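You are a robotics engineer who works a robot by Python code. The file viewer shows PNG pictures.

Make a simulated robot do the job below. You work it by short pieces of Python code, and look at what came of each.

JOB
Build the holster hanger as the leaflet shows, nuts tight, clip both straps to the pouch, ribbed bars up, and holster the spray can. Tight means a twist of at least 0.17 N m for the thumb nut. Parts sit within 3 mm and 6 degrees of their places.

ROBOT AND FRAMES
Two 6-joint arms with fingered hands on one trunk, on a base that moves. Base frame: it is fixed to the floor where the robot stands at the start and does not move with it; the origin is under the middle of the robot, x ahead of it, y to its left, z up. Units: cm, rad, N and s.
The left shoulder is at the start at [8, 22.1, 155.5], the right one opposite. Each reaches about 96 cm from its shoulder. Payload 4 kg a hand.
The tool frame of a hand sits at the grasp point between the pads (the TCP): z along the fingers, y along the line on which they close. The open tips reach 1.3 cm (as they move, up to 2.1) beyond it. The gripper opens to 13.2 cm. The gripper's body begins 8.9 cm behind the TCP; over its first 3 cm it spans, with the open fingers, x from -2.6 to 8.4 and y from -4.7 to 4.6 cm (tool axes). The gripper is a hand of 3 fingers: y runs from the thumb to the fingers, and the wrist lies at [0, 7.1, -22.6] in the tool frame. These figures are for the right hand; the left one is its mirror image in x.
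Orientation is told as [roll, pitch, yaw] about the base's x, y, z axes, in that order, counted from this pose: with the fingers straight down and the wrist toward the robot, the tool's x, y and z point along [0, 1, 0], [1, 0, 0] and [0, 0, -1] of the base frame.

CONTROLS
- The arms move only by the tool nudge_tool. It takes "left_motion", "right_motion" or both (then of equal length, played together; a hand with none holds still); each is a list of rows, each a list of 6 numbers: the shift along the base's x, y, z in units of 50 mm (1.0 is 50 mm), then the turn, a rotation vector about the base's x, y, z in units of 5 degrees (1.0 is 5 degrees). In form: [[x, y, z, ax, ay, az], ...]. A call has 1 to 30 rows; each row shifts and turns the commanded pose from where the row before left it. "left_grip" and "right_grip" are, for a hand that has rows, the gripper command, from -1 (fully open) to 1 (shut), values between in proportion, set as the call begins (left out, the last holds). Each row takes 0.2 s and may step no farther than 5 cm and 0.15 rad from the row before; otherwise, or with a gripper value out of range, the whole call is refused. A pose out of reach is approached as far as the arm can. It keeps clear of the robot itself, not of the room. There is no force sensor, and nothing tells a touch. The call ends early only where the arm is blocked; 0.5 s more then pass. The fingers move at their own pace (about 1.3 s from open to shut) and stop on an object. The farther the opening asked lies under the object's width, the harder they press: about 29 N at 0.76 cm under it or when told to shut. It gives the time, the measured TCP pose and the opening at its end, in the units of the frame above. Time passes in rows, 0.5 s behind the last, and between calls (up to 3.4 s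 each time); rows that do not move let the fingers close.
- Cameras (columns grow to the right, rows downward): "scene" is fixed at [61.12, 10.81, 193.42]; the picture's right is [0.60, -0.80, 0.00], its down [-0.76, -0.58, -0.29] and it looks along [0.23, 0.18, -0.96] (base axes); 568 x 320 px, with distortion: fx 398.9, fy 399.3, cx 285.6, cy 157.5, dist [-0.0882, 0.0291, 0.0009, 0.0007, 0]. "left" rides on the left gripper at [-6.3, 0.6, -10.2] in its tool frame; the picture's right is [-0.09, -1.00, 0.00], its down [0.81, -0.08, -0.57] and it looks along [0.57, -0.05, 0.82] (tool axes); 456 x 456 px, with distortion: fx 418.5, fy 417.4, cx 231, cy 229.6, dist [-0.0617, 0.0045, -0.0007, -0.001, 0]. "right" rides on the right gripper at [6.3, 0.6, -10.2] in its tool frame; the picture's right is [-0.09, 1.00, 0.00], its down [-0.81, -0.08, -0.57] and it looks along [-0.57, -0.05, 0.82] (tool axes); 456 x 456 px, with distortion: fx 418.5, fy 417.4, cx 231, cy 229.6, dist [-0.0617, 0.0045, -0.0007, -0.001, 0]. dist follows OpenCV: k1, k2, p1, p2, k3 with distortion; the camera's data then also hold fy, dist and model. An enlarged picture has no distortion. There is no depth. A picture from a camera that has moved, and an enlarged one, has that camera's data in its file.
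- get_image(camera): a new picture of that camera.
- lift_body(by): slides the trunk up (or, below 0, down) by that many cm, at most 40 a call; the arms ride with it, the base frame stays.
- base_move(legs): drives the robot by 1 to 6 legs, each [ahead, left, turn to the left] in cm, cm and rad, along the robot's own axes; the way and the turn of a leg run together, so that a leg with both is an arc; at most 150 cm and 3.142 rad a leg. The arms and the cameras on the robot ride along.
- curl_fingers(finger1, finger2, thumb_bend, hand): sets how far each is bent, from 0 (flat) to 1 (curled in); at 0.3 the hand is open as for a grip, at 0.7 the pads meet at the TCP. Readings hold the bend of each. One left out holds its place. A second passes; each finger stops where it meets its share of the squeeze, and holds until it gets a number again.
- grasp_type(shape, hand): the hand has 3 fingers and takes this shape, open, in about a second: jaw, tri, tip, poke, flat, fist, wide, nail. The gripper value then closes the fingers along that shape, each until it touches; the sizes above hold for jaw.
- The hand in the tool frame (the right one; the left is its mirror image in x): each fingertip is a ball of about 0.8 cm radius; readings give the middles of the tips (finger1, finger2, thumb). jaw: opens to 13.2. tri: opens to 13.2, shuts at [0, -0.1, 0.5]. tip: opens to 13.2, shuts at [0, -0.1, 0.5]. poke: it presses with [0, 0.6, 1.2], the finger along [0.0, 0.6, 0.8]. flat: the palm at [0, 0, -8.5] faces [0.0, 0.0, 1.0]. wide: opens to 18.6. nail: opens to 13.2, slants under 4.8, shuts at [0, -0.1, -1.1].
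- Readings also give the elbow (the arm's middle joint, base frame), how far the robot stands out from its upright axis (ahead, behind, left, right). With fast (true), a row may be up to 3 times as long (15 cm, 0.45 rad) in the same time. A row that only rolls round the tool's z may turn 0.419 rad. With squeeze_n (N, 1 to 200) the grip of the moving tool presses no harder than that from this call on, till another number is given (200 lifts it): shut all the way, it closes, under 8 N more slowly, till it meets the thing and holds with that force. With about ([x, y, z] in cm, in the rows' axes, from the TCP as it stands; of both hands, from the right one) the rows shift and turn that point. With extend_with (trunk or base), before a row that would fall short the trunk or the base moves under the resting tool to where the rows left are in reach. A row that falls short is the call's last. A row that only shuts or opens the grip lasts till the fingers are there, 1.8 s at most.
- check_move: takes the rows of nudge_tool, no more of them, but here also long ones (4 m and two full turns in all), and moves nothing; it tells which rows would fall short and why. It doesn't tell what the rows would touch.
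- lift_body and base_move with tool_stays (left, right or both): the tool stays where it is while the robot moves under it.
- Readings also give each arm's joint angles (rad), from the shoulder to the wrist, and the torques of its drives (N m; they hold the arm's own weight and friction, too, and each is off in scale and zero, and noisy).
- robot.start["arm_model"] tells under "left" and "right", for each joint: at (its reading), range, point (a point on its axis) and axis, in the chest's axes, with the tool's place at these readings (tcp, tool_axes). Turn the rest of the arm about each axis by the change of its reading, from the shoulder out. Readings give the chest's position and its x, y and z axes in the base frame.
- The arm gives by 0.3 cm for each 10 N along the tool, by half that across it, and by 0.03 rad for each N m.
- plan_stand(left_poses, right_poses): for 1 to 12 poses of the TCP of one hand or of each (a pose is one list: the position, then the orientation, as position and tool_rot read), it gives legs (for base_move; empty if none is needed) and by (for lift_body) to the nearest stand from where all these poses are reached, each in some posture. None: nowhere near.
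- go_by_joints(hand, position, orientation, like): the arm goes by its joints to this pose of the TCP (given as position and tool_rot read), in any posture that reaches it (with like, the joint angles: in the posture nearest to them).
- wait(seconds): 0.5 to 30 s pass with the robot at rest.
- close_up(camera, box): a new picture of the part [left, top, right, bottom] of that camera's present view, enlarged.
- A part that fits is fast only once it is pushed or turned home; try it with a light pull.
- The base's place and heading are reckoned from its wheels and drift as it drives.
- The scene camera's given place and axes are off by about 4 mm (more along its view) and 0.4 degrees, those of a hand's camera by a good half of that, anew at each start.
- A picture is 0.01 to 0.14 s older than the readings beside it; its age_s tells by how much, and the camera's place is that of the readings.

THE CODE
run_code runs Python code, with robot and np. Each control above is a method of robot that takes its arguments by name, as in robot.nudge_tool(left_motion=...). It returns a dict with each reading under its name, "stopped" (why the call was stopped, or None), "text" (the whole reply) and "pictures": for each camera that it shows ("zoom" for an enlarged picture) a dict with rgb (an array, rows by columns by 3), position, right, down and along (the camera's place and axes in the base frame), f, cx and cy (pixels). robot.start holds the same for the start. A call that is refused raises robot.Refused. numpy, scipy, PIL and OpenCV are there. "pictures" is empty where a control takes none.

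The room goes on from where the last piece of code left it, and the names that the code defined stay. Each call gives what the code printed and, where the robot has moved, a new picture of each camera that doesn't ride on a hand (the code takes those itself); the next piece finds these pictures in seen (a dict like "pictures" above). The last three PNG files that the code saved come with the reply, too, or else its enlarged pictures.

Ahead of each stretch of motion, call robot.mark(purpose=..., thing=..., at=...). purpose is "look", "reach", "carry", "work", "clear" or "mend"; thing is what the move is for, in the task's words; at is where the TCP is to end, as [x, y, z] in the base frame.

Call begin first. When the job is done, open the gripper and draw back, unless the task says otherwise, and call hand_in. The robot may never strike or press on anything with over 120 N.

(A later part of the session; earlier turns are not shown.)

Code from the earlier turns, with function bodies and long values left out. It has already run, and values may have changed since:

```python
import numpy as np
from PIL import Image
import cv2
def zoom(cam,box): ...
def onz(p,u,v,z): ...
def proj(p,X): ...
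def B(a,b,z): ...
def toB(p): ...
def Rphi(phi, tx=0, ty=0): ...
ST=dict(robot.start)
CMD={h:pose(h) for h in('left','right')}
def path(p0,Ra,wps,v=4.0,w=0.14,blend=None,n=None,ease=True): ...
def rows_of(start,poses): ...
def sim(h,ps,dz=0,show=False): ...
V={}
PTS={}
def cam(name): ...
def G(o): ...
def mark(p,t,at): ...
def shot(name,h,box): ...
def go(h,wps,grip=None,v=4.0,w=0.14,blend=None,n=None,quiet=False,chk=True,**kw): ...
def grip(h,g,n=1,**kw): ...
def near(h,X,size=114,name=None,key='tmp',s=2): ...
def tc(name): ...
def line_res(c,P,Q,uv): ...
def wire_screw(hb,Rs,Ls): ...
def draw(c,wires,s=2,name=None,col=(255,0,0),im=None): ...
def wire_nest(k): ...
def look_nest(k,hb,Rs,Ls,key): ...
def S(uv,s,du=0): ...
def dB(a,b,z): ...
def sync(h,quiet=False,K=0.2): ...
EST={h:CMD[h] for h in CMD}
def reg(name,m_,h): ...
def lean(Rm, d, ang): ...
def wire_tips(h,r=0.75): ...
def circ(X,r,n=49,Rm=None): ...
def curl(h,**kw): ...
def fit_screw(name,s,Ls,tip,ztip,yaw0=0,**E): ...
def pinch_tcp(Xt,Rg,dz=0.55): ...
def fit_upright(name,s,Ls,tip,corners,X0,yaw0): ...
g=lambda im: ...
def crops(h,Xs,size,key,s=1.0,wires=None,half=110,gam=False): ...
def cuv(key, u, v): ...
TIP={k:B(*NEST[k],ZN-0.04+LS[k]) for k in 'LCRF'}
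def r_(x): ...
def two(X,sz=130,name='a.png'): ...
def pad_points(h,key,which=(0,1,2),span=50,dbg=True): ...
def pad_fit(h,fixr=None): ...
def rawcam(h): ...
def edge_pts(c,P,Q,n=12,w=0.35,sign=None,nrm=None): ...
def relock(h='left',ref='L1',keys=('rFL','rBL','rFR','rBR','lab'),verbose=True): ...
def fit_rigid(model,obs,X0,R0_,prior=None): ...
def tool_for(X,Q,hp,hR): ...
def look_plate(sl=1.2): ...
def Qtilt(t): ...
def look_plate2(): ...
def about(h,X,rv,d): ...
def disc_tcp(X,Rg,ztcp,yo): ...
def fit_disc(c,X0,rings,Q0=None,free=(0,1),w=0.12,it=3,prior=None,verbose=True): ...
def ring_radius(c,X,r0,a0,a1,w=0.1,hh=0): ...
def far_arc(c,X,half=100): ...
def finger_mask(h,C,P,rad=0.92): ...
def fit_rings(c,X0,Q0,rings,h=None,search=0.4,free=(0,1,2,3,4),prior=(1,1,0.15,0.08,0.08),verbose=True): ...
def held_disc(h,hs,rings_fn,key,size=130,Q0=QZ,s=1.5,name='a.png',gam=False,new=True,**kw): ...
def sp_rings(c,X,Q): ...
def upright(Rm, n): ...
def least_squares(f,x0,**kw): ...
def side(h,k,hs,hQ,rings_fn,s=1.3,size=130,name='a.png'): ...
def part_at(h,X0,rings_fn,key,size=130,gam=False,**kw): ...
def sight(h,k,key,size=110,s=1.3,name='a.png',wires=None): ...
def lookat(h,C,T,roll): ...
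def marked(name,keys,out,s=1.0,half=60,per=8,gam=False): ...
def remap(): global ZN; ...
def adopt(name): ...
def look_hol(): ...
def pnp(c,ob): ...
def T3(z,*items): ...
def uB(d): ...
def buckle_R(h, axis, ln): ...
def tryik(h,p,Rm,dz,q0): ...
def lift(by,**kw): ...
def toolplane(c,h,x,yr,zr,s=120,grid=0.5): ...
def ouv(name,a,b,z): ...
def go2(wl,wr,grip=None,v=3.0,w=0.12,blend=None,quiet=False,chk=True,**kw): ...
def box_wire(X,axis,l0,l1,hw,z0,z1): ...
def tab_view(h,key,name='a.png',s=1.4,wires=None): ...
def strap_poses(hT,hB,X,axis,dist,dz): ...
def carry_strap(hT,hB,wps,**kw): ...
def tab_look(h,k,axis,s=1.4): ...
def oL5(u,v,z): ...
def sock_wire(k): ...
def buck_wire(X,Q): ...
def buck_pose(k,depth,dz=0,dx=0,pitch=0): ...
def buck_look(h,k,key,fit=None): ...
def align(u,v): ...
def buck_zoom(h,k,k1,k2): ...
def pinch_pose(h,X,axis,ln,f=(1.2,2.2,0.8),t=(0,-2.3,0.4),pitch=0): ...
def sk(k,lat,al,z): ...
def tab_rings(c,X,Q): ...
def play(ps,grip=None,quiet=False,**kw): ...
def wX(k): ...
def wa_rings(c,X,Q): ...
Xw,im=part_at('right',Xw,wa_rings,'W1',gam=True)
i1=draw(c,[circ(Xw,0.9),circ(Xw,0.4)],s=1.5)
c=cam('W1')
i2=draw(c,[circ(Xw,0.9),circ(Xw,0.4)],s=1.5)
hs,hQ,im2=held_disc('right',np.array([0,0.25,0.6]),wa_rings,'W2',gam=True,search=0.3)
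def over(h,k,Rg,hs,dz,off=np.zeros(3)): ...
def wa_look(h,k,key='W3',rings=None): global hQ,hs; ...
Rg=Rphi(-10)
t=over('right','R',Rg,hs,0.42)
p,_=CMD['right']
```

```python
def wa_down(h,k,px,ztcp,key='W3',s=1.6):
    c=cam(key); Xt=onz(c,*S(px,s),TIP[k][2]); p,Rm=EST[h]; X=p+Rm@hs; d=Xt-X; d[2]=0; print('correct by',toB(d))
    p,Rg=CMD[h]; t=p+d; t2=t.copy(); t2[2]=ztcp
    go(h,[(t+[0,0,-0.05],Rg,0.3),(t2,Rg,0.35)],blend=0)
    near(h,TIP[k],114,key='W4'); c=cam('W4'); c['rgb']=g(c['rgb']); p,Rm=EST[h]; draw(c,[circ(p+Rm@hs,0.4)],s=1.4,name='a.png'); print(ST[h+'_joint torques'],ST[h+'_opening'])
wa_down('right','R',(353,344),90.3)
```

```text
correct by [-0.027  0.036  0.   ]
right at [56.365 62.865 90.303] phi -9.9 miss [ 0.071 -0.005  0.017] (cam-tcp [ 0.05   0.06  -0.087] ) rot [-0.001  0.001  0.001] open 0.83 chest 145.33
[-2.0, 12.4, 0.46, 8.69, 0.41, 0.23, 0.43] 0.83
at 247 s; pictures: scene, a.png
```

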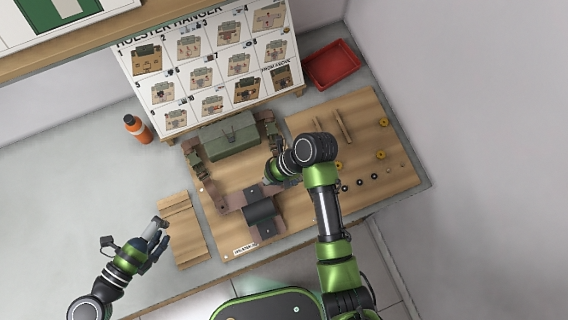

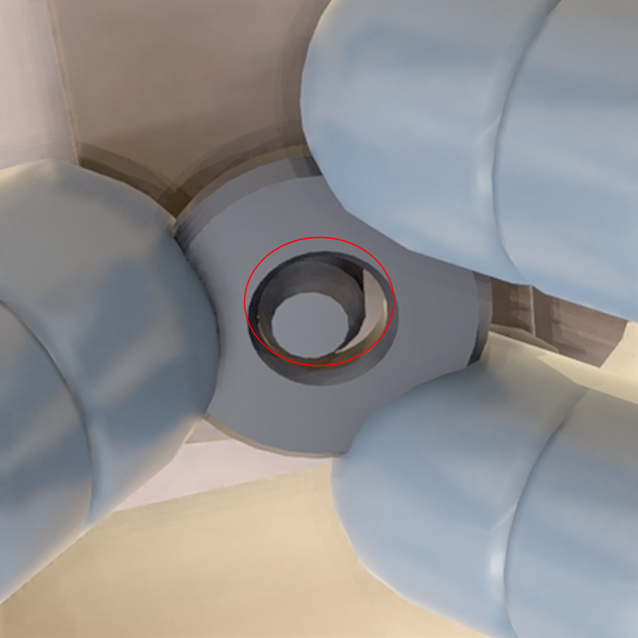

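```python
p,Rg=CMD['right']; t=p-0.06*Rg[:,1]
mark('clear','washer',t+[0,0,2])
go('right',[(t,Rg)],n=2,grip=G(2.1))
near('right',TIP['R']-[0,0,0.6],130,key='W4'); Image.fromarray(cv2.resize(g(V['W4']['rgb']),None,fx=1.4,fy=1.4,interpolation=cv2.INTER_CUBIC)).save('a.png')
```

```text
right at [56.334 62.872 90.301] phi -9.9 miss [ 0.139 -0.017 -0.012] (cam-tcp [ 0.051  0.054 -0.078] ) rot [-0.002  0.     0.   ] open 2.17 chest 145.33
at 248 s; pictures: scene, a.png
```

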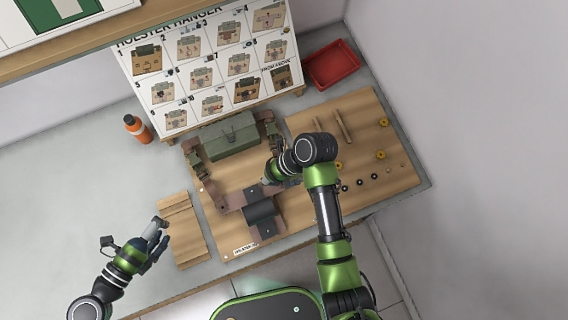

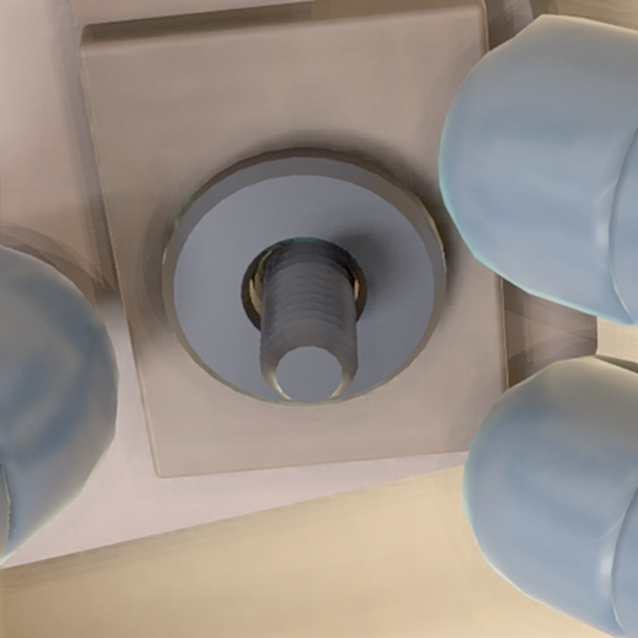

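```python
def wa_pick(pk,via,phi=-25):
    global hs,hQ
    X0=wX(pk)+dB(0.08,0.15,-0.03); Rg=Rphi(phi); t=disc_tcp(X0,Rg,89.4,0.22)
    mark('reach','washer',disc_tcp(X0,Rg,88.2,0.22))
    go('right',via+[(t+[0,0,1.6],Rg),(t,Rg,1.5)],v=4)
    Xw,im=part_at('right',X0,wa_rings,'W1',gam=True); print(toB(Xw))
    assert np.linalg.norm(Xw-X0)<0.4
    t=disc_tcp(Xw,Rg,88.17,0.22)
    go('right',[(t+[0,0,0.7],Rg),(t,Rg)],v=0.7)
    mark('carry','washer',t+[0,0,1])
    grip('right',G(0.55),3,squeeze_n=5)
    go('right',[(t+[0,0,0.95],Rg)],v=0.5); print(ST['right_fingertips'])
    hs,hQ,im2=held_disc('right',np.array([0,0.22,0.55]),wa_rings,'W2',gam=True,search=0.25,s=1.1,name=None)
    Image.fromarray(np.hstack([im,im2])).save('a.png')
p,Rg=CMD['right']
wa_pick('p2',[(p+[0,0,1.9],Rg,1.5),(B(62,59.5,93),Rphi(-16))])
```

```text
sim right rows 9 worst 0.00 margin 0.14 jump 0.08 q [ 0.415  0.095  0.     1.688  0.716 -1.837  1.589]
right at [70.96  55.254 89.398] phi -25.0 miss [-0.052 -0.037 -0.01 ] (cam-tcp [-0.055  0.059 -0.04 ] ) rot [-0.002  0.001 -0.001] open 2.19 chest 145.33
rings shift [-0.071  0.042 -0.008] tilt [0. 0.] n 105 inl 1.00 [0.0, -0.003, 0.001, 0.001, 0.001]
part off map by [-0.082  0.002 -0.008]
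[71.087 55.171 87.632]
right at [70.89  55.268 88.179] phi -25.0 miss [0.01  0.019 0.043] (cam-tcp [ 0.011 -0.016 -0.054] ) rot [-0.004  0.    -0.001] open 2.2 chest 145.34
open 1.16 bend [0.67, 0.67, 0.67] tips [[1.24, 1.35, 0.47], [-1.32, 1.22, 0.46], [0.0, -1.2, 0.23]]
right at [70.899 55.252 89.107] phi -25.0 miss [ 0.054 -0.056 -0.063] (cam-tcp [-0.073  0.148 -0.106] ) rot [ 0.002 -0.    -0.001] open 1.08 chest 145.33
[[1.24, 1.35, 0.47], [-1.32, 1.22, 0.46], [0.0, -1.2, 0.23]]
rings shift [-0.024 -0.019  0.006] tilt [ 0.348 -0.272] n 72 inl 0.85 [-0.002, 0.008, -0.004, -0.004, -0.004]
in tool [-0.024  0.239  0.544] normal [-0.005  0.006 -1.   ]
at 253 s; pictures: scene, a.png
```

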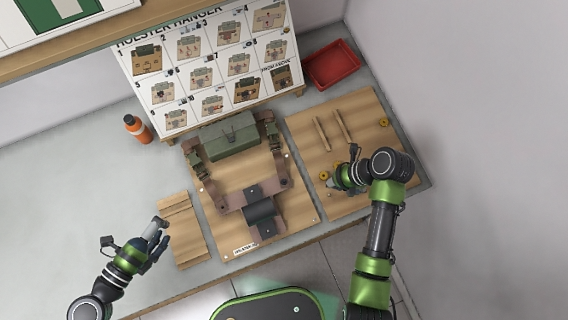

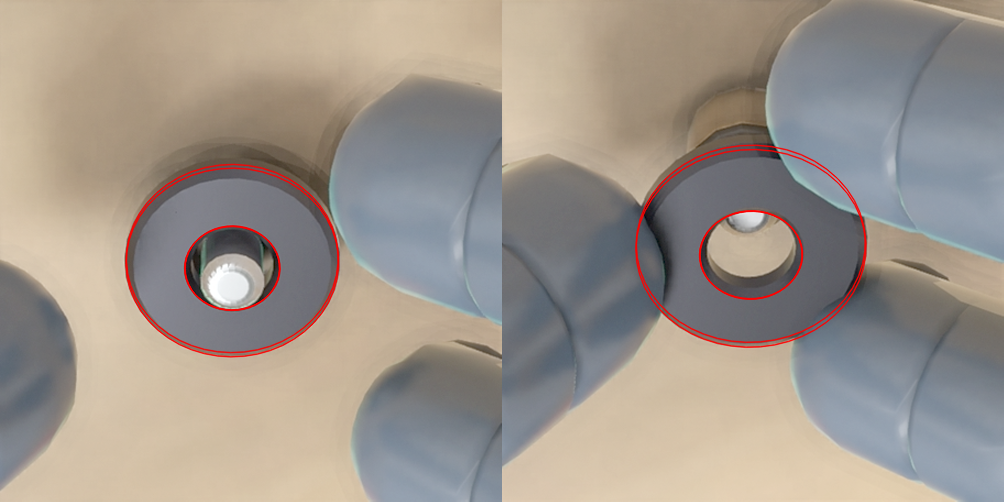

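```python
Rg=Rphi(-3); t=over('right','C',Rg,hs,0.42)
p,_=CMD['right']
mark('carry','washer',t)
go('right',[(p+dB(-1.5,1,3.0),None,2.5),(B(59,63.3,93.6),Rphi(-10)),(t+dB(1.2,0.1,1.8),Rg),(t+[0,0,1.1],Rg,1.5),(t,Rg,0.8)],v=4)
wa_look('right','C')
```

```text
sim right rows 11 worst 0.01 margin 0.14 jump 0.09 q [-0.17   0.201  0.     1.618  0.709 -1.737  1.765]
right at [47.509 63.476 91.663] phi -2.9 miss [-0.055  0.021 -0.05 ] (cam-tcp [0.041 0.18  0.026] ) rot [-0.002 -0.002  0.002] open 1.09 chest 145.41
rings shift [0.021 0.038 0.031] tilt [-2.186 -1.985] n 73 inl 0.86 [0.001, 0.006, -0.004, -0.004, -0.004]
in tool [-0.003  0.202  0.513] normal [-0.035 -0.038 -0.999]
disc [47.711 63.463 91.15 ] tip [47.757 63.436 90.709] px [351.785 318.814]
at 256 s; pictures: scene, a.png
```

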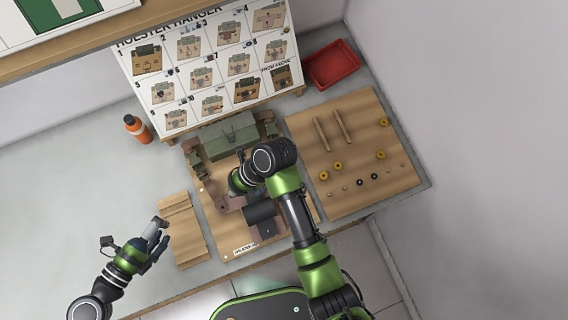

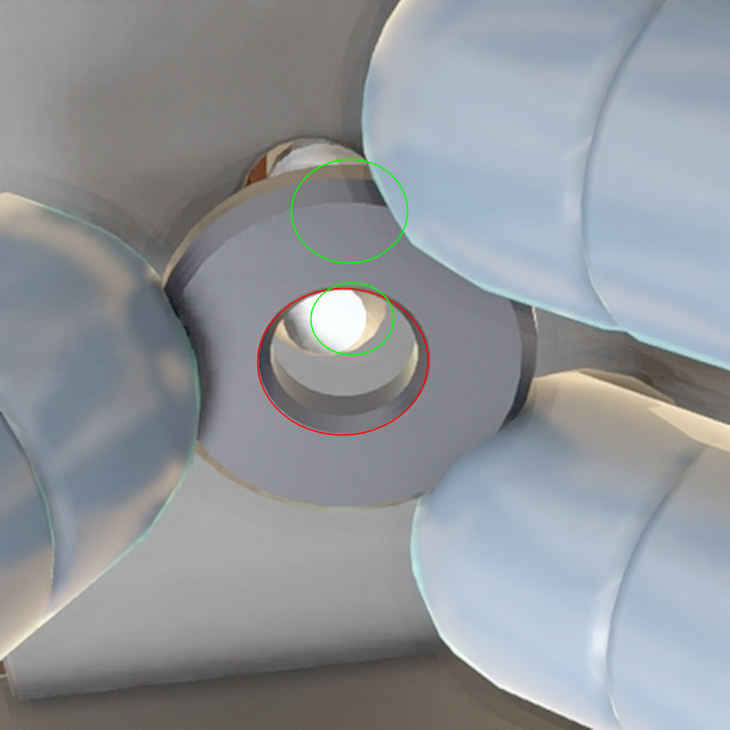

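```python
wa_down('right','C',(326-8,319),91.08)
```

```text
correct by [-0.115 -0.004  0.   ]
right at [47.411 63.487 91.095] phi -2.8 miss [0.084 0.073 0.077] (cam-tcp [ 0.11   0.125 -0.086] ) rot [-0.    -0.001  0.004] open 1.09 chest 145.41
[-1.28, 12.54, -0.04, 9.08, 0.66, 0.37, 0.49] 1.09
at 256 s; pictures: scene, a.png
```

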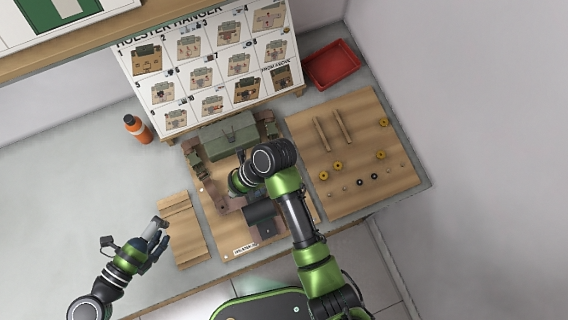

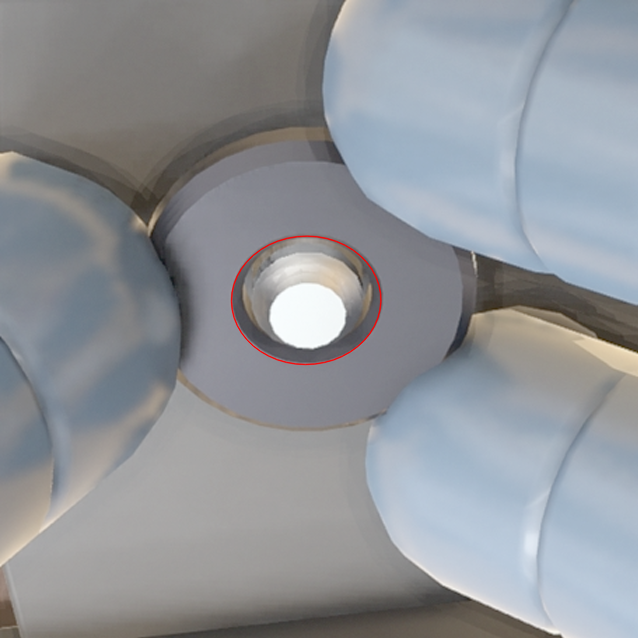

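```python
def wa_release(k):
    p,Rg=CMD['right']; mark('clear','washer',p+[0,0,2])
    grip('right',G(2.1),2); sync('right',True,K=0)
    near('right',TIP[k]-[0,0,0.6],130,key='W4'); Image.fromarray(cv2.resize(g(V['W4']['rgb']),None,fx=1.1,fy=1.1,interpolation=cv2.INTER_CUBIC)).save('b.png')
wa_release('C')
p,Rg=CMD['right']
wa_pick('p3',[(p+[0,0,1.8],Rg,1.5),(B(51,63.8,93.8),Rg),(B(60,63,93.6),Rphi(-12)),(B(72,56.5,92.3),Rphi(-30))],phi=-35)
```

```text
open 2.17 bend [0.64, 0.64, 0.63] tips [[1.26, 1.78, 0.53], [-1.21, 1.79, 0.45], [0.0, -1.86, 0.41]]
sim right rows 12 worst 0.00 margin 0.16 jump 0.09 q [ 0.504  0.134  0.     1.637  0.712 -1.773  1.646]
right at [75.475 55.311 89.399] phi -35.0 miss [ 0.005  0.033 -0.004] (cam-tcp [ 0.04   0.165 -0.048] ) rot [-0.002 -0.004 -0.001] open 2.19 chest 145.36
rings shift [-0.062  0.012  0.004] tilt [0. 0.] n 105 inl 0.98 [-0.0, -0.004, 0.001, 0.001, 0.001]
part off map by [-0.06  -0.02   0.004]
[75.594 55.158 87.644]
right at [75.427 55.297 88.172] phi -34.9 miss [0.068 0.064 0.009] (cam-tcp [ 0.075  0.134 -0.042] ) rot [-0.004 -0.005  0.001] open 2.19 chest 145.36
open 1.08 bend [0.67, 0.68, 0.67] tips [[1.18, 1.27, 0.56], [-1.2, 1.18, 0.5], [0.03, -1.3, 0.35]]
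right at [75.4   55.282 89.101] phi -35.0 miss [-0.069 -0.011 -0.094] (cam-tcp [0.124 0.185 0.013] ) rot [-0.004 -0.006 -0.   ] open 1.03 chest 145.36
[[1.18, 1.27, 0.56], [-1.2, 1.18, 0.5], [0.01, -1.31, 0.38]]
rings shift [ 0.068 -0.016  0.051] tilt [ 0.41  -0.169] n 71 inl 0.90 [0.0, 0.005, -0.003, -0.003, -0.003]
in tool [0.068 0.236 0.499] normal [-0.003  0.007 -1.   ]
at 264 s; pictures: scene, b.png, a.png
```

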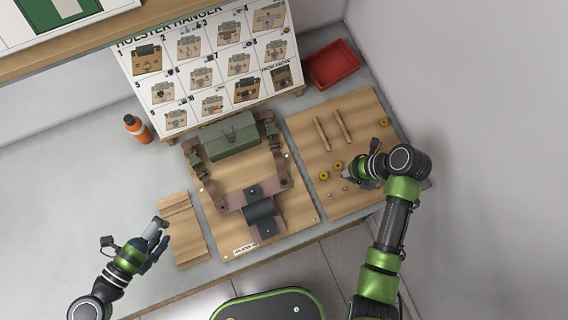

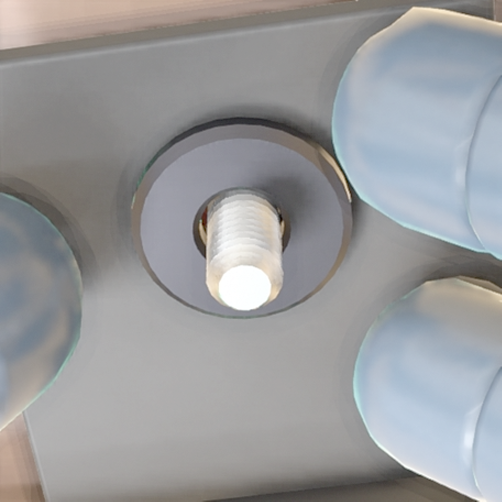

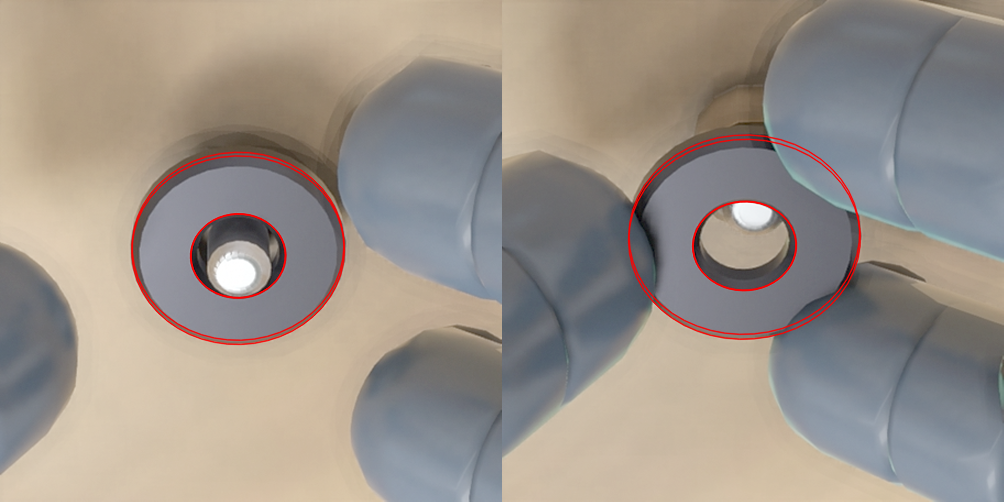

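```python
def chk(h,ps):
    rows=rows_of(CMD[h],ps)
    if len(rows)>30: rows=rows_of(CMD[h],ps[len(ps)%2==0::2])
    ck=robot.check_move(**{h+'_motion':rows})
    if 'every row' not in ck['text']: print(ck['text']); return False
    return True
def go(h,wps,grip=None,v=4.0,w=0.14,blend=None,n=None,quiet=False,chk_=True,**kw):
    ps=path(*CMD[h],wps,v=v,w=w,blend=blend,n=n)
    if chk_ and len(ps)>4 and not (sim(h,ps) and chk(h,ps)): raise RuntimeError('out of reach')
    r=play({h:ps},None if grip is None else {h:grip},quiet=True,**kw); sync(h,quiet); return r
Rg=Rphi(-5); t=over('right','F',Rg,hs,0.42,dB(-0.1,0,0))
p,_=CMD['right']
mark('carry','washer',t)
go('right',[(p+dB(-1.5,-0.2,2.6),None,2.5),(B(58,52.3,93.0),Rphi(-14)),(t+dB(1.4,-0.15,1.6),Rg),(t+[0,0,1.1],Rg,1.5),(t,Rg,0.8)],v=4)
wa_look('right','F')
```

```text
sim right rows 12 worst 0.01 margin 0.13 jump 0.11 q [-0.167 -0.105  0.     1.974  0.71  -1.754  1.821]
right at [47.431 52.182 91.611] phi -5.0 miss [-0.086  0.092 -0.045] (cam-tcp [-0.09   0.025 -0.11 ] ) rot [0.005 0.001 0.   ] open 1.01 chest 145.48
rings shift [-0.003  0.012 -0.005] tilt [-1.44  -3.687] n 70 inl 0.86 [-0.0, 0.005, -0.002, -0.002, -0.002]
in tool [0.065 0.224 0.504] normal [-0.064 -0.025 -0.998]
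disc [47.659 52.23  91.108] tip [47.789 52.212 90.702] px [355.541 318.64 ]
at 268 s; pictures: scene, a.png
```

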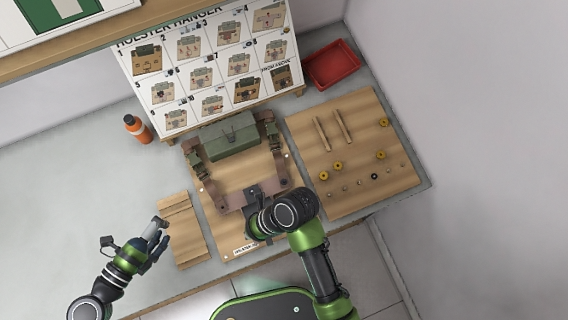

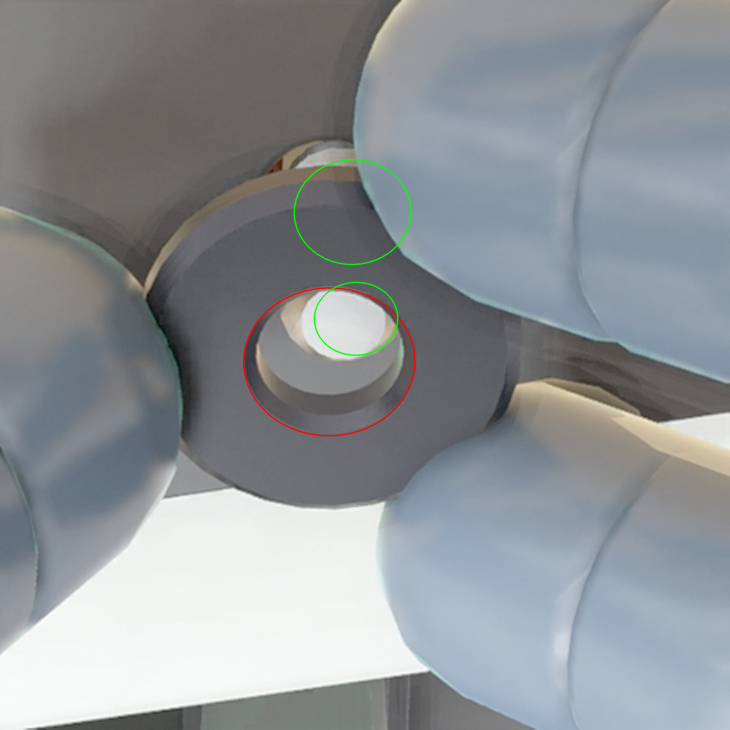

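```python
wa_down('right','F',(343-10,324),91.05)
```

```text
correct by [ 0.019 -0.028  0.   ]
right at [47.442 52.152 91.034] phi -5.0 miss [-0.037 -0.012 -0.082] (cam-tcp [0.105 0.125 0.035] ) rot [ 0.004 -0.     0.   ] open 1.01 chest 145.48
[-1.89, 6.8, 0.29, 8.48, 0.59, 0.24, 0.42] 1.01
at 269 s; pictures: scene, a.png
```

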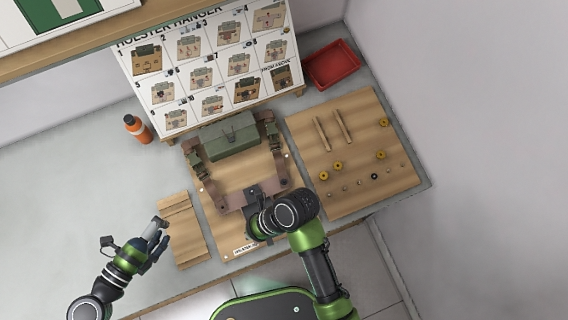

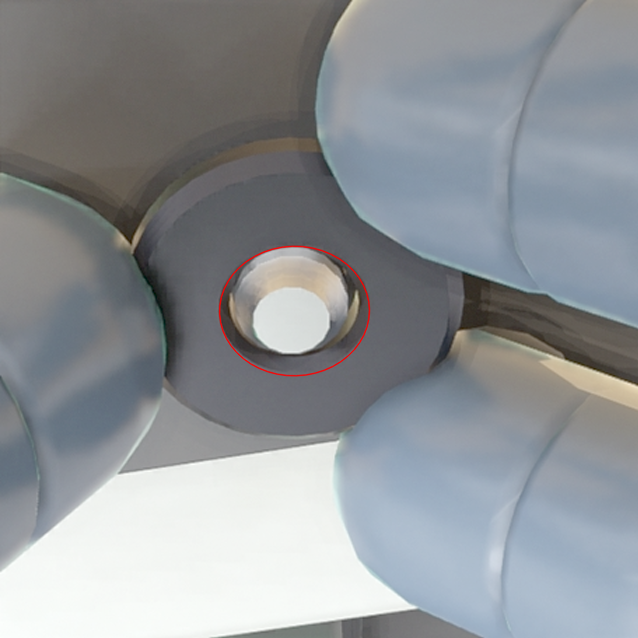

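```python
wa_release('F')
p,Rg=CMD['right']
wa_pick('p4',[(p+[0,0,1.7],Rg,1.5),(B(51,52,93.3),Rg),(B(60,52.3,93.0),Rphi(-16)),(B(76,54.8,92),Rphi(-38))],phi=-42)
```

```text
open 2.23 bend [0.64, 0.64, 0.63] tips [[1.18, 1.78, 0.49], [-1.22, 1.73, 0.46], [-0.06, -1.98, 0.33]]
sim right rows 12 worst 0.01 margin 0.12 jump 0.11 q [ 0.579  0.193  0.     1.559  0.706 -1.728  1.669]
right at [80.007 55.312 89.395] phi -42.1 miss [ 0.046 -0.039 -0.026] (cam-tcp [-0.046  0.191  0.067] ) rot [ 0.001 -0.001 -0.001] open 2.16 chest 145.41
rings shift [-0.073  0.039 -0.005] tilt [0. 0.] n 106 inl 0.99 [0.0, -0.002, 0.001, 0.001, 0.001]
part off map by [-0.083 -0.001 -0.005]
[80.079 55.171 87.635]
right at [79.917 55.331 88.191] phi -42.2 miss [0.007 0.06  0.107] (cam-tcp [ 0.128  0.045 -0.167] ) rot [ 0.    -0.002 -0.003] open 2.15 chest 145.42
open 1.29 bend [0.68, 0.68, 0.66] tips [[1.2, 1.37, 0.4], [-1.25, 1.14, 0.49], [0.02, -1.33, 0.26]]
right at [79.928 55.298 89.101] phi -42.2 miss [ 0.063 -0.105 -0.093] (cam-tcp [ 0.058  0.21  -0.106] ) rot [ 0.001 -0.001 -0.002] open 1.16 chest 145.41
[[1.16, 1.21, 0.47], [-1.25, 1.14, 0.49], [0.02, -1.33, 0.26]]
rings shift [-0.058  0.042  0.028] tilt [ 2.815 -3.958] n 71 inl 0.89 [-0.002, 0.006, -0.002, -0.002, -0.002]
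in tool [-0.058  0.178  0.522] normal [-0.069  0.049 -0.996]
at 276 s; pictures: scene, b.png, a.png
```

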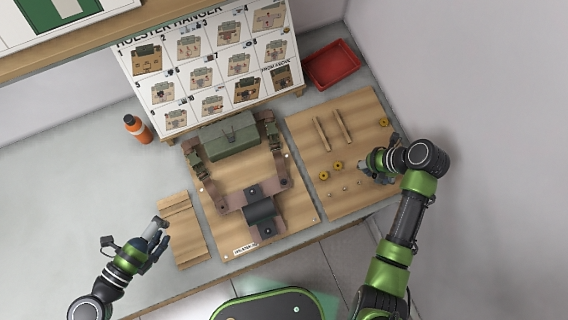

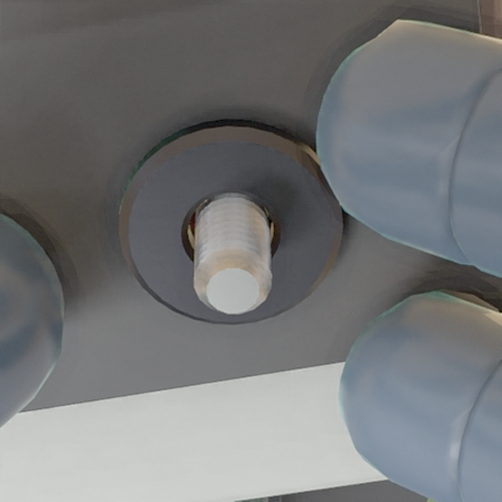

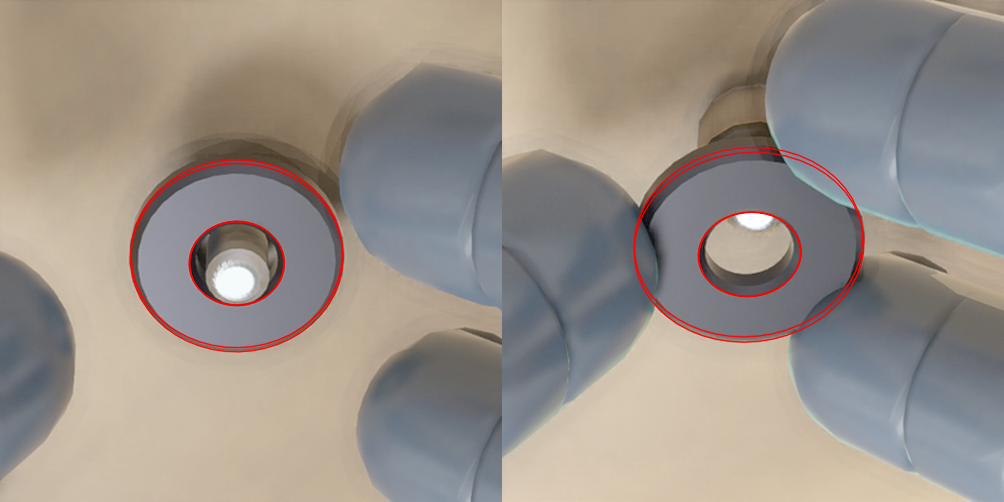

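```python
Rg=Rphi(10); t=over('right','L',Rg,hs,0.42,dB(-0.05,0,0))
p,_=CMD['right']
mark('carry','washer',t)
go('right',[(p+dB(-1.5,0.5,2.8),None,2.5),(B(60,63.5,93.8),Rphi(-14)),(B(48,64.2,93.9),Rphi(0)),(t+dB(1.0,0.3,2.3),Rg),(t+[0,0,1.2],Rg,1.5),(t,Rg,0.8)],v=4.5)
wa_look('right','L')
```

```text
sim right rows 15 worst 0.01 margin 0.18 jump 0.10 q [-0.36   0.245  0.     1.536  0.709 -1.73   1.712]
right at [38.715 62.843 90.923] phi 10.1 miss [-0.193  0.007 -0.093] (cam-tcp [-0.063  0.06  -0.042] ) rot [ 0.001 -0.     0.001] open 1.17 chest 145.4
rings shift [0.103 0.016 0.141] tilt [ 3.767 -4.054] n 73 inl 0.95 [-0.001, -0.0, 0.002, 0.002, 0.002]
in tool [0.044 0.163 0.381] normal [-0.071  0.066 -0.995]
disc [38.867 62.915 90.542] tip [38.989 62.815 89.999] px [337.2   322.634]
at 279 s; pictures: scene, a.png
```

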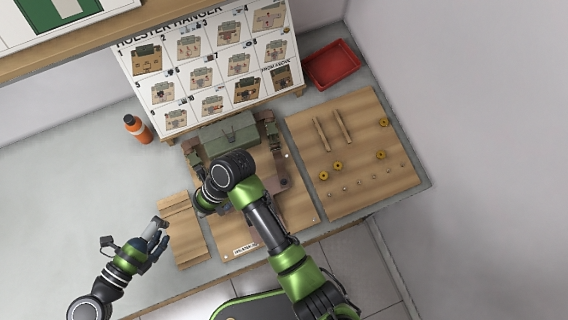

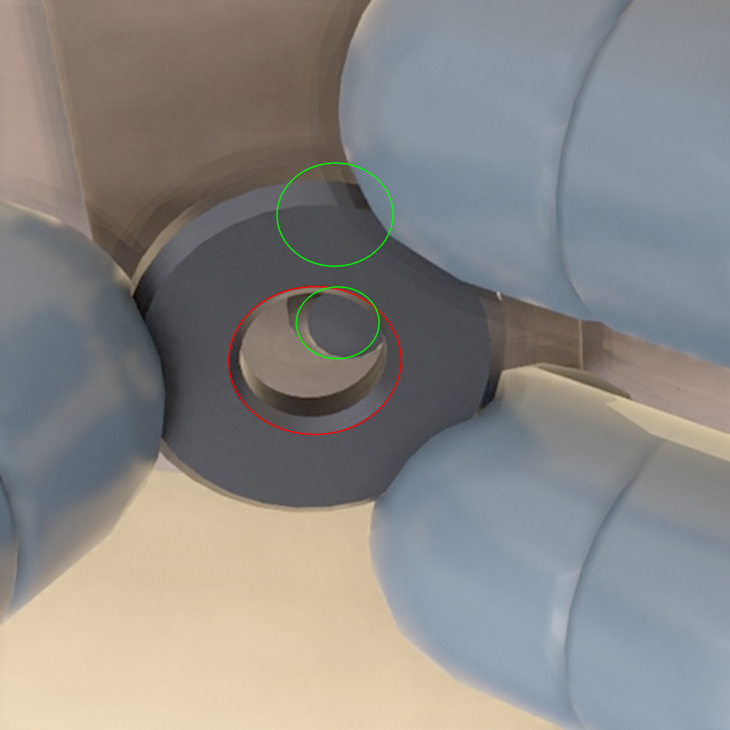

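```python
hs=np.array([-0.02,0.168,0.47])
wa_down('right','L',(349-14,321),90.28)
```

```text
correct by [ 0.094 -0.03   0.   ]
right at [38.805 62.8   90.286] phi 10.0 miss [-0.022 -0.065  0.028] (cam-tcp [ 0.138  0.268 -0.063] ) rot [0.001 0.001 0.   ] open 1.17 chest 145.4
[-0.71, 13.68, 1.05, 8.46, 0.58, 0.17, 0.51] 1.17
at 280 s; pictures: scene, a.png
```

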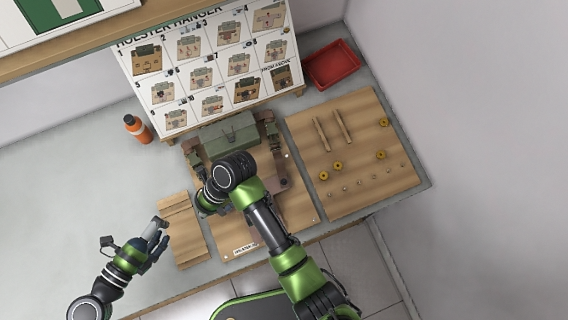

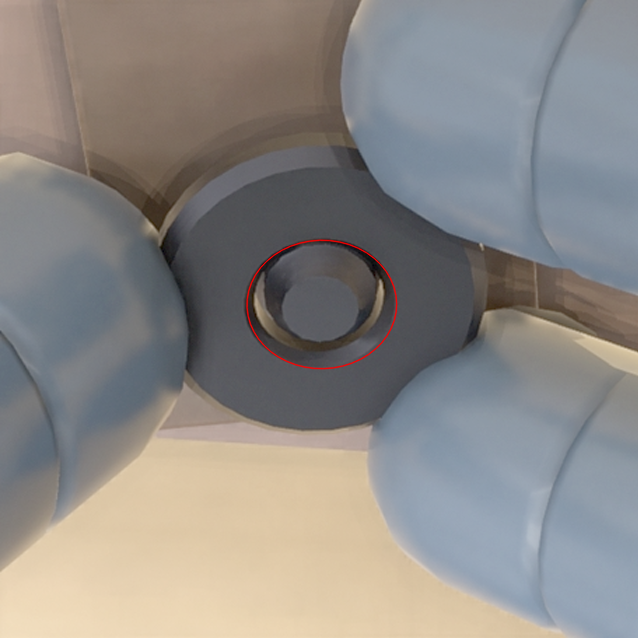

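```python
wa_release('L')
ims=[]
for k in V:
    try: c=cam(k)
    except Exception: continue
    for pk in ('n1','n2','n3','n4'):
        X=PTS[pk]; d=X-c['position']
        if d@c['along']<=0: continue
        uv=proj(c,X); H,W=c['rgb'].shape[:2]; pc=c['f']/np.linalg.norm(d); db=toB(d); el=np.degrees(np.arctan2(-db[2],np.hypot(db[0],db[1])))
        if 30<uv[0]<W-30 and 30<uv[1]<H-30 and el<60 and pc>22:
            print(k,pk,round(el),round(pc)); s=90/pc; c['rgb']=g(c['rgb'])
            im=draw(c,[circ(X,1.32),circ(X-[0,0,0.75],1.32),circ(X-[0,0,1.5],0.7)],s=s); u,v=(uv*s).astype(int); ims.append((pc,cv2.copyMakeBorder(im,190,190,190,190,cv2.BORDER_CONSTANT)[v:v+380,u:u+380]))
ims=[i for _,i in sorted(ims,key=lambda t:-t[0])][:8]; ims+= [ims[0]*0]*(8-len(ims))
Image.fromarray(np.vstack([np.hstack(ims[:4]),np.hstack(ims[4:])])).save('a.png')
z_=zoom('scene',[262,28,298,48]); Image.fromarray(cv2.resize(z_['rgb'],None,fx=1.5,fy=1.5,interpolation=cv2.INTER_CUBIC)).save('c.png')
```

```text
open 2.09 bend [0.64, 0.64, 0.64] tips [[1.15, 1.84, 0.48], [-1.15, 1.84, 0.47], [0.03, -1.87, 0.41]]
L1 n1 22 26
L1 n2 21 24
R1 n1 55 55
R1 n2 56 56
R1 n3 55 56
R1 n4 42 45
R2 n2 54 63
H1L n3 18 31
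H8L n3 18 40
L0 n1 57 44
at 282 s; pictures: scene, b.png, a.png, c.png
```

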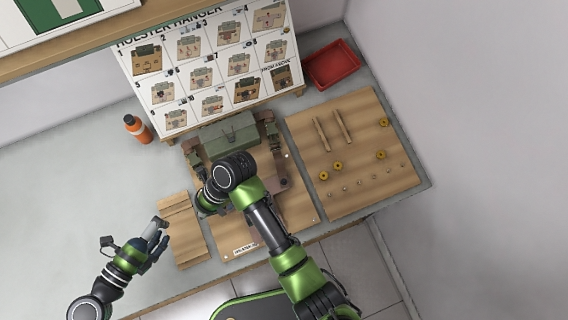

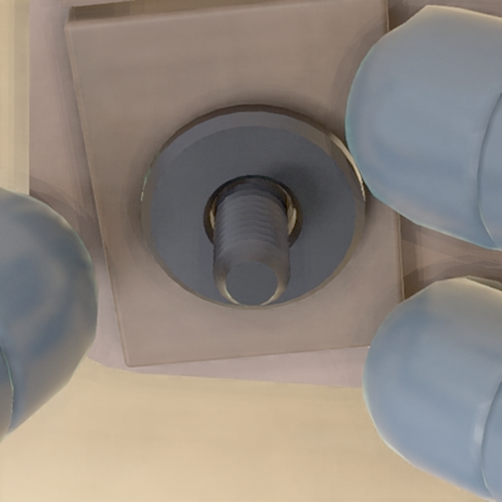

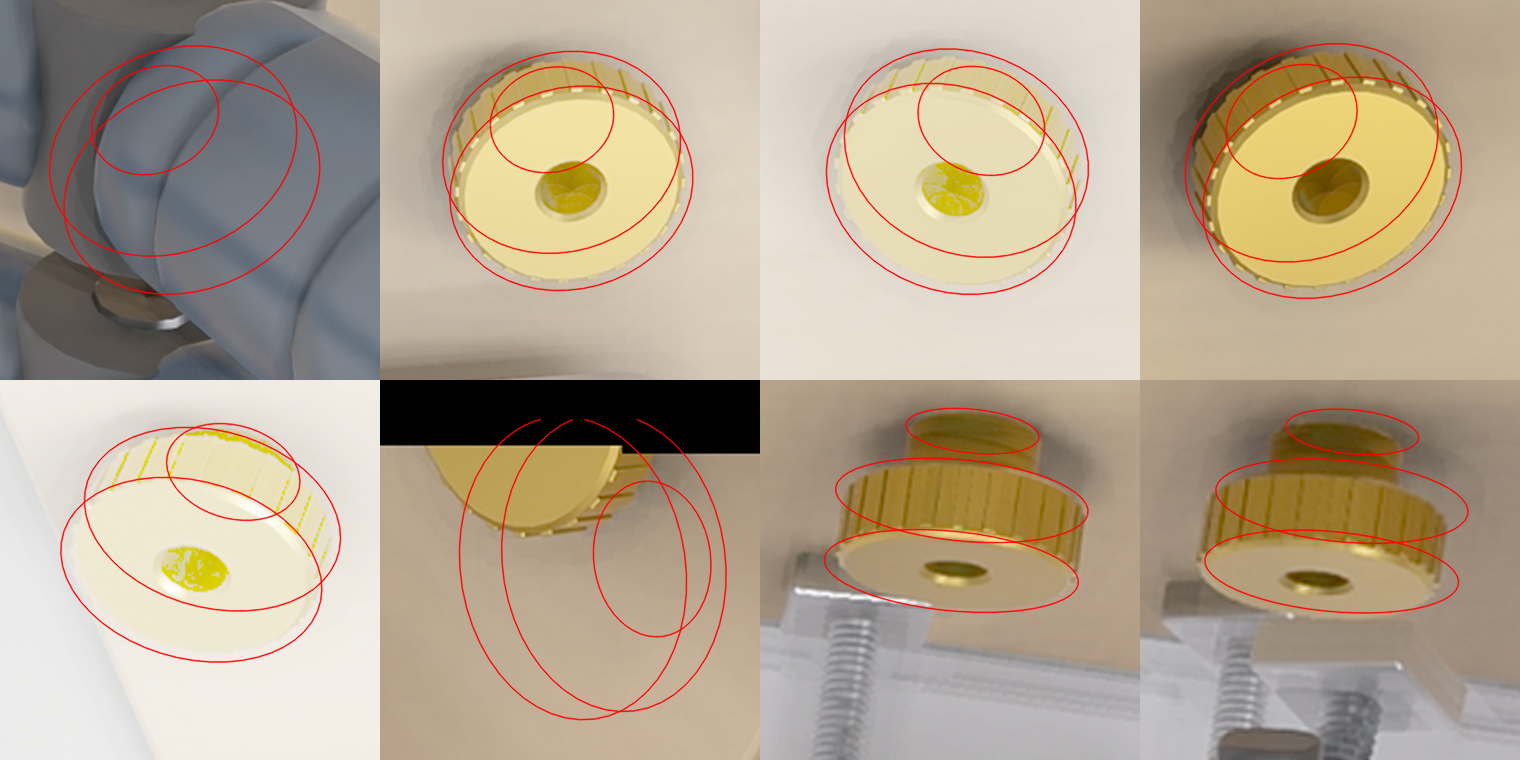

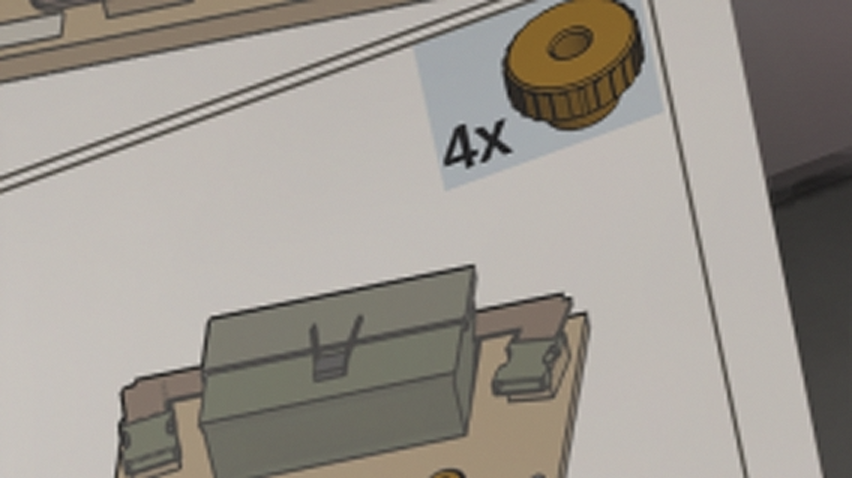

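```python
p,Rg=CMD['right']; X0=PTS['n1']+dB(0.05,0.15,0); Rn=Rphi(-45); t=disc_tcp(X0,Rn,90.2,0.17)
mark('reach','thumb nut',disc_tcp(X0,Rn,88.3,0.17))
go('right',[(p+[0,0,2.0],Rg,1.5),(B(42,64,93.9),Rphi(4)),(B(50,64.3,93.9),Rphi(-3)),(B(59,63.5,93.7),Rphi(-25)),(t+dB(-0.8,0.3,2.0),Rn),(t,Rn,1.8)],v=4.5,grip=G(3.1))
near('right',X0,150,key='N1'); c=cam('N1'); draw(c,[circ(X0,1.25),circ(X0,0.38),circ(X0-[0,0,0.75],1.25)],s=2,name='a.png');
```

```text
sim right rows 12 worst 0.01 margin 0.21 jump 0.09 q [ 0.263  0.11   0.     1.691  0.65  -1.537  1.98 ]
right at [67.07  60.675 90.198] phi -44.9 miss [ 0.064  0.004 -0.011] (cam-tcp [ 0.021  0.146 -0.083] ) rot [0.    0.001 0.002] open 3.22 chest 145.37
at 285 s; pictures: scene, a.png
```

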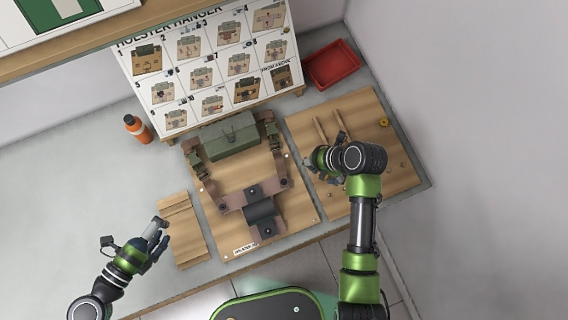

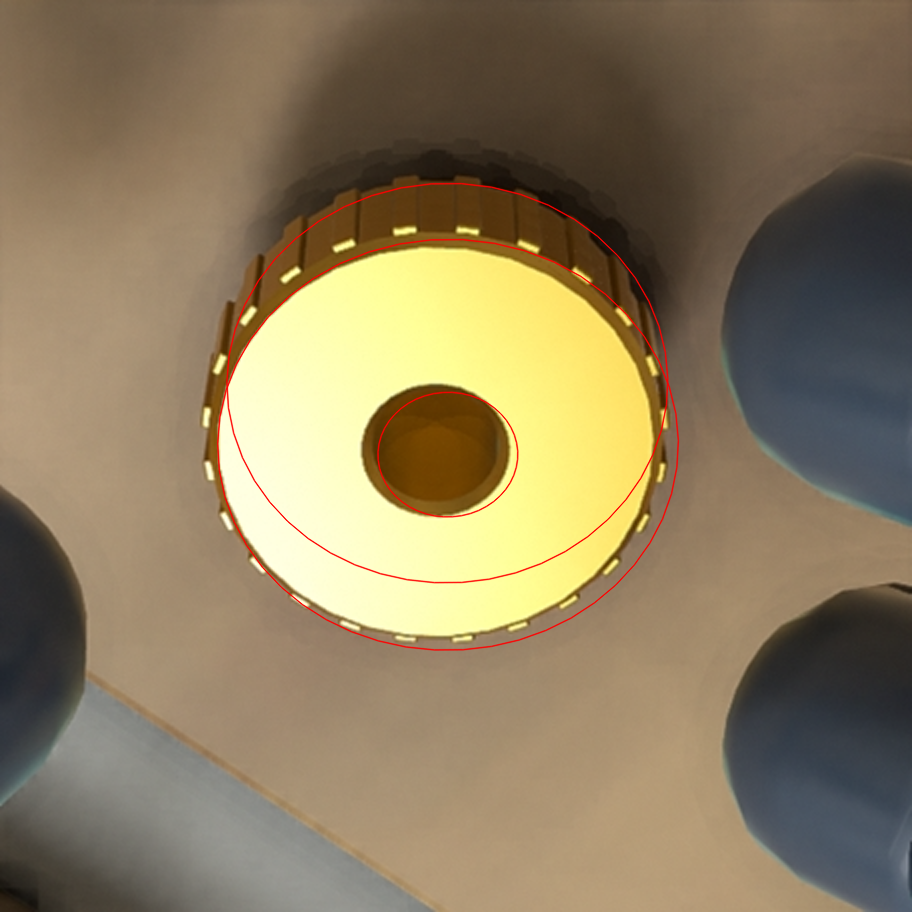

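```python
def nut_rings(c,X,Q):
    d=Q.T@(X-c['position']); a=np.degrees(np.arctan2(d[1],d[0])); return [(1.185,0,a+100,a+260),(1.185,0,a-100,a+100),(0.40,0,a-120,a+240)]
Xw,im=part_at('right',X0,nut_rings,'N1',size=150); print(toB(Xw))
Rn=CMD['right'][1]; t=disc_tcp(Xw,Rn,88.28,0.17)
go('right',[(t+[0,0,1.0],Rn),(t,Rn)],v=0.9)
mark('carry','thumb nut',TIP['R'])
grip('right',G(1.4),3,squeeze_n=8)
go('right',[(t+[0,0,1.2],Rn)],v=0.7); print(ST['right_fingertips'])
hs,hQ,im2=held_disc('right',np.array([0,0.17,0.08]),nut_rings,'N2',search=0.25,size=150,s=1.6)
```

```text
rings shift [-0.023  0.064 -0.071] tilt [0. 0.] n 144 inl 1.00 [-0.002, -0.002, 0.005]
part off map by [-0.051  0.044 -0.071]
[67.126 60.598 88.14 ]
right at [67.004 60.715 88.283] phi -44.9 miss [-0.007 -0.019  0.013] (cam-tcp [ 0.157  0.08  -0.114] ) rot [0.002 0.    0.002] open 3.22 chest 145.37
open 1.97 bend [0.65, 0.66, 0.64] tips [[1.24, 1.64, 0.5], [-1.21, 1.58, 0.52], [-0.05, -1.79, 0.31]]
right at [67.015 60.714 89.475] phi -44.8 miss [ 0.045 -0.025 -0.024] (cam-tcp [0.229 0.004 0.172] ) rot [ 0.002 -0.001  0.002] open 1.92 chest 145.37
[[1.24, 1.64, 0.5], [-1.21, 1.58, 0.52], [-0.05, -1.79, 0.31]]
rings shift [0.062 0.075 0.014] tilt [1.08  0.021] n 115 inl 1.00 [-0.002, -0.002, 0.004]
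in tool [0.062 0.095 0.066] normal [ 0.     0.019 -1.   ]
at 288 s; pictures: scene, a.png
```

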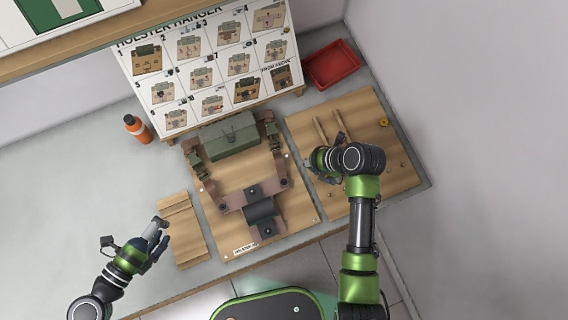

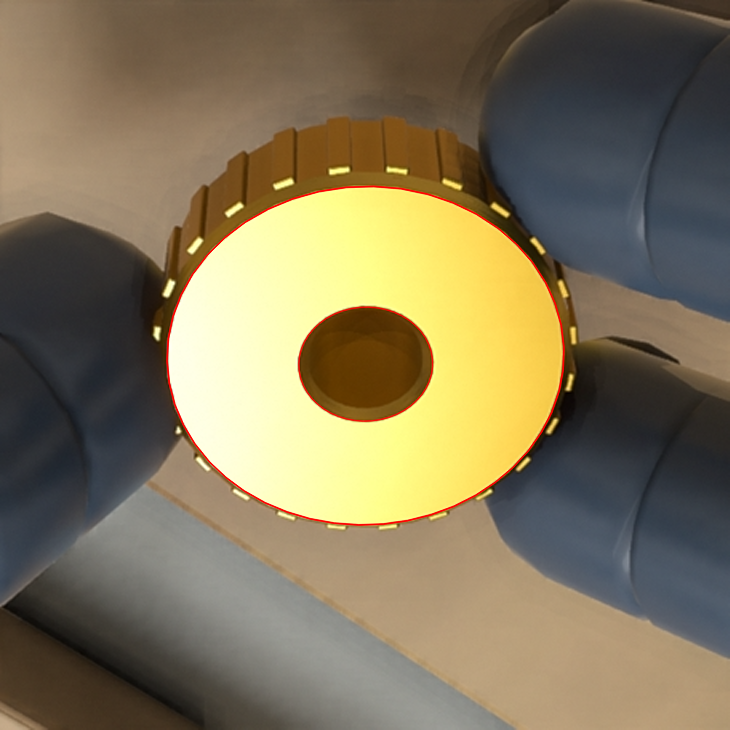

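```python
HN=1.47
def nut_look(h,k,zw,key='N3',left=True):
    global hs,hQ
    hs,hQ,_=held_disc(h,hs,nut_rings,key,search=0.1,size=150,name=None)
    p,Rm=EST[h]; X=p+Rm@hs; Wz=TIP[k].copy(); Wz[2]=zw
    near(h,(X+Wz)/2+0.6*Rm[:,0]*(1 if h=='right' else -1),130,key='N4'); c=cam('N4'); c['rgb']=g(c['rgb'])
    im=draw(c,[circ(X,1.185)],s=1.6); im=draw(c,[circ(Wz,0.84),circ(Wz,0.40),circ(TIP[k],0.2)],s=1.6,col=(0,255,0),im=im)
    print('nut top',toB(X),'bottom',toB(X-HN*(Rm@hQ[:,2])),'tip',toB(TIP[k]),'washer px',(proj(c,Wz)+.5)*1.6-.5)
    if left:
        sync('left',True,K=0); near('left',TIP[k]+[0,0,0.3],76,key='N5'); c=cam('N5'); i2=draw(dict(c,rgb=g(c['rgb'])),[],s=1.6); im=np.hstack([im,i2])
    Image.fromarray(im).save('a.png')
Rg=Rphi(6); t=over('right','R',Rg,hs,HN+0.2,dB(-0.03,0.02,0))
p,_=CMD['right']
go('right',[(p+dB(-1,0.3,3.0),Rphi(-40),2.5),(t+dB(1.5,-0.4,1.3),Rphi(0)),(t+[0,0,0.8],Rg,1.5),(t,Rg,0.7)],v=4)
nut_look('right','R',89.12)
```

```text
sim right rows 10 worst 0.01 margin 0.05 jump 0.08 q [ 0.024  0.241  0.     1.566  0.719 -1.952  1.489]
right at [56.487 62.781 91.741] phi 5.9 miss [-0.008 -0.03   0.003] (cam-tcp [-0.076  0.083 -0.072] ) rot [-0.001  0.005 -0.002] open 1.92 chest 145.37
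rings shift [ 0.072 -0.008  0.124] tilt [ 2.291 -0.799] n 107 inl 0.95 [-0.001, -0.001, 0.001]
in tool [ 0.134  0.103 -0.058] normal [-0.014  0.04  -0.999]
nut top [56.576 62.925 91.799] bottom [56.51  62.938 90.331] tip [56.607 62.839 90.005] washer px [364.51  373.559]
at 291 s; pictures: scene, a.png
```

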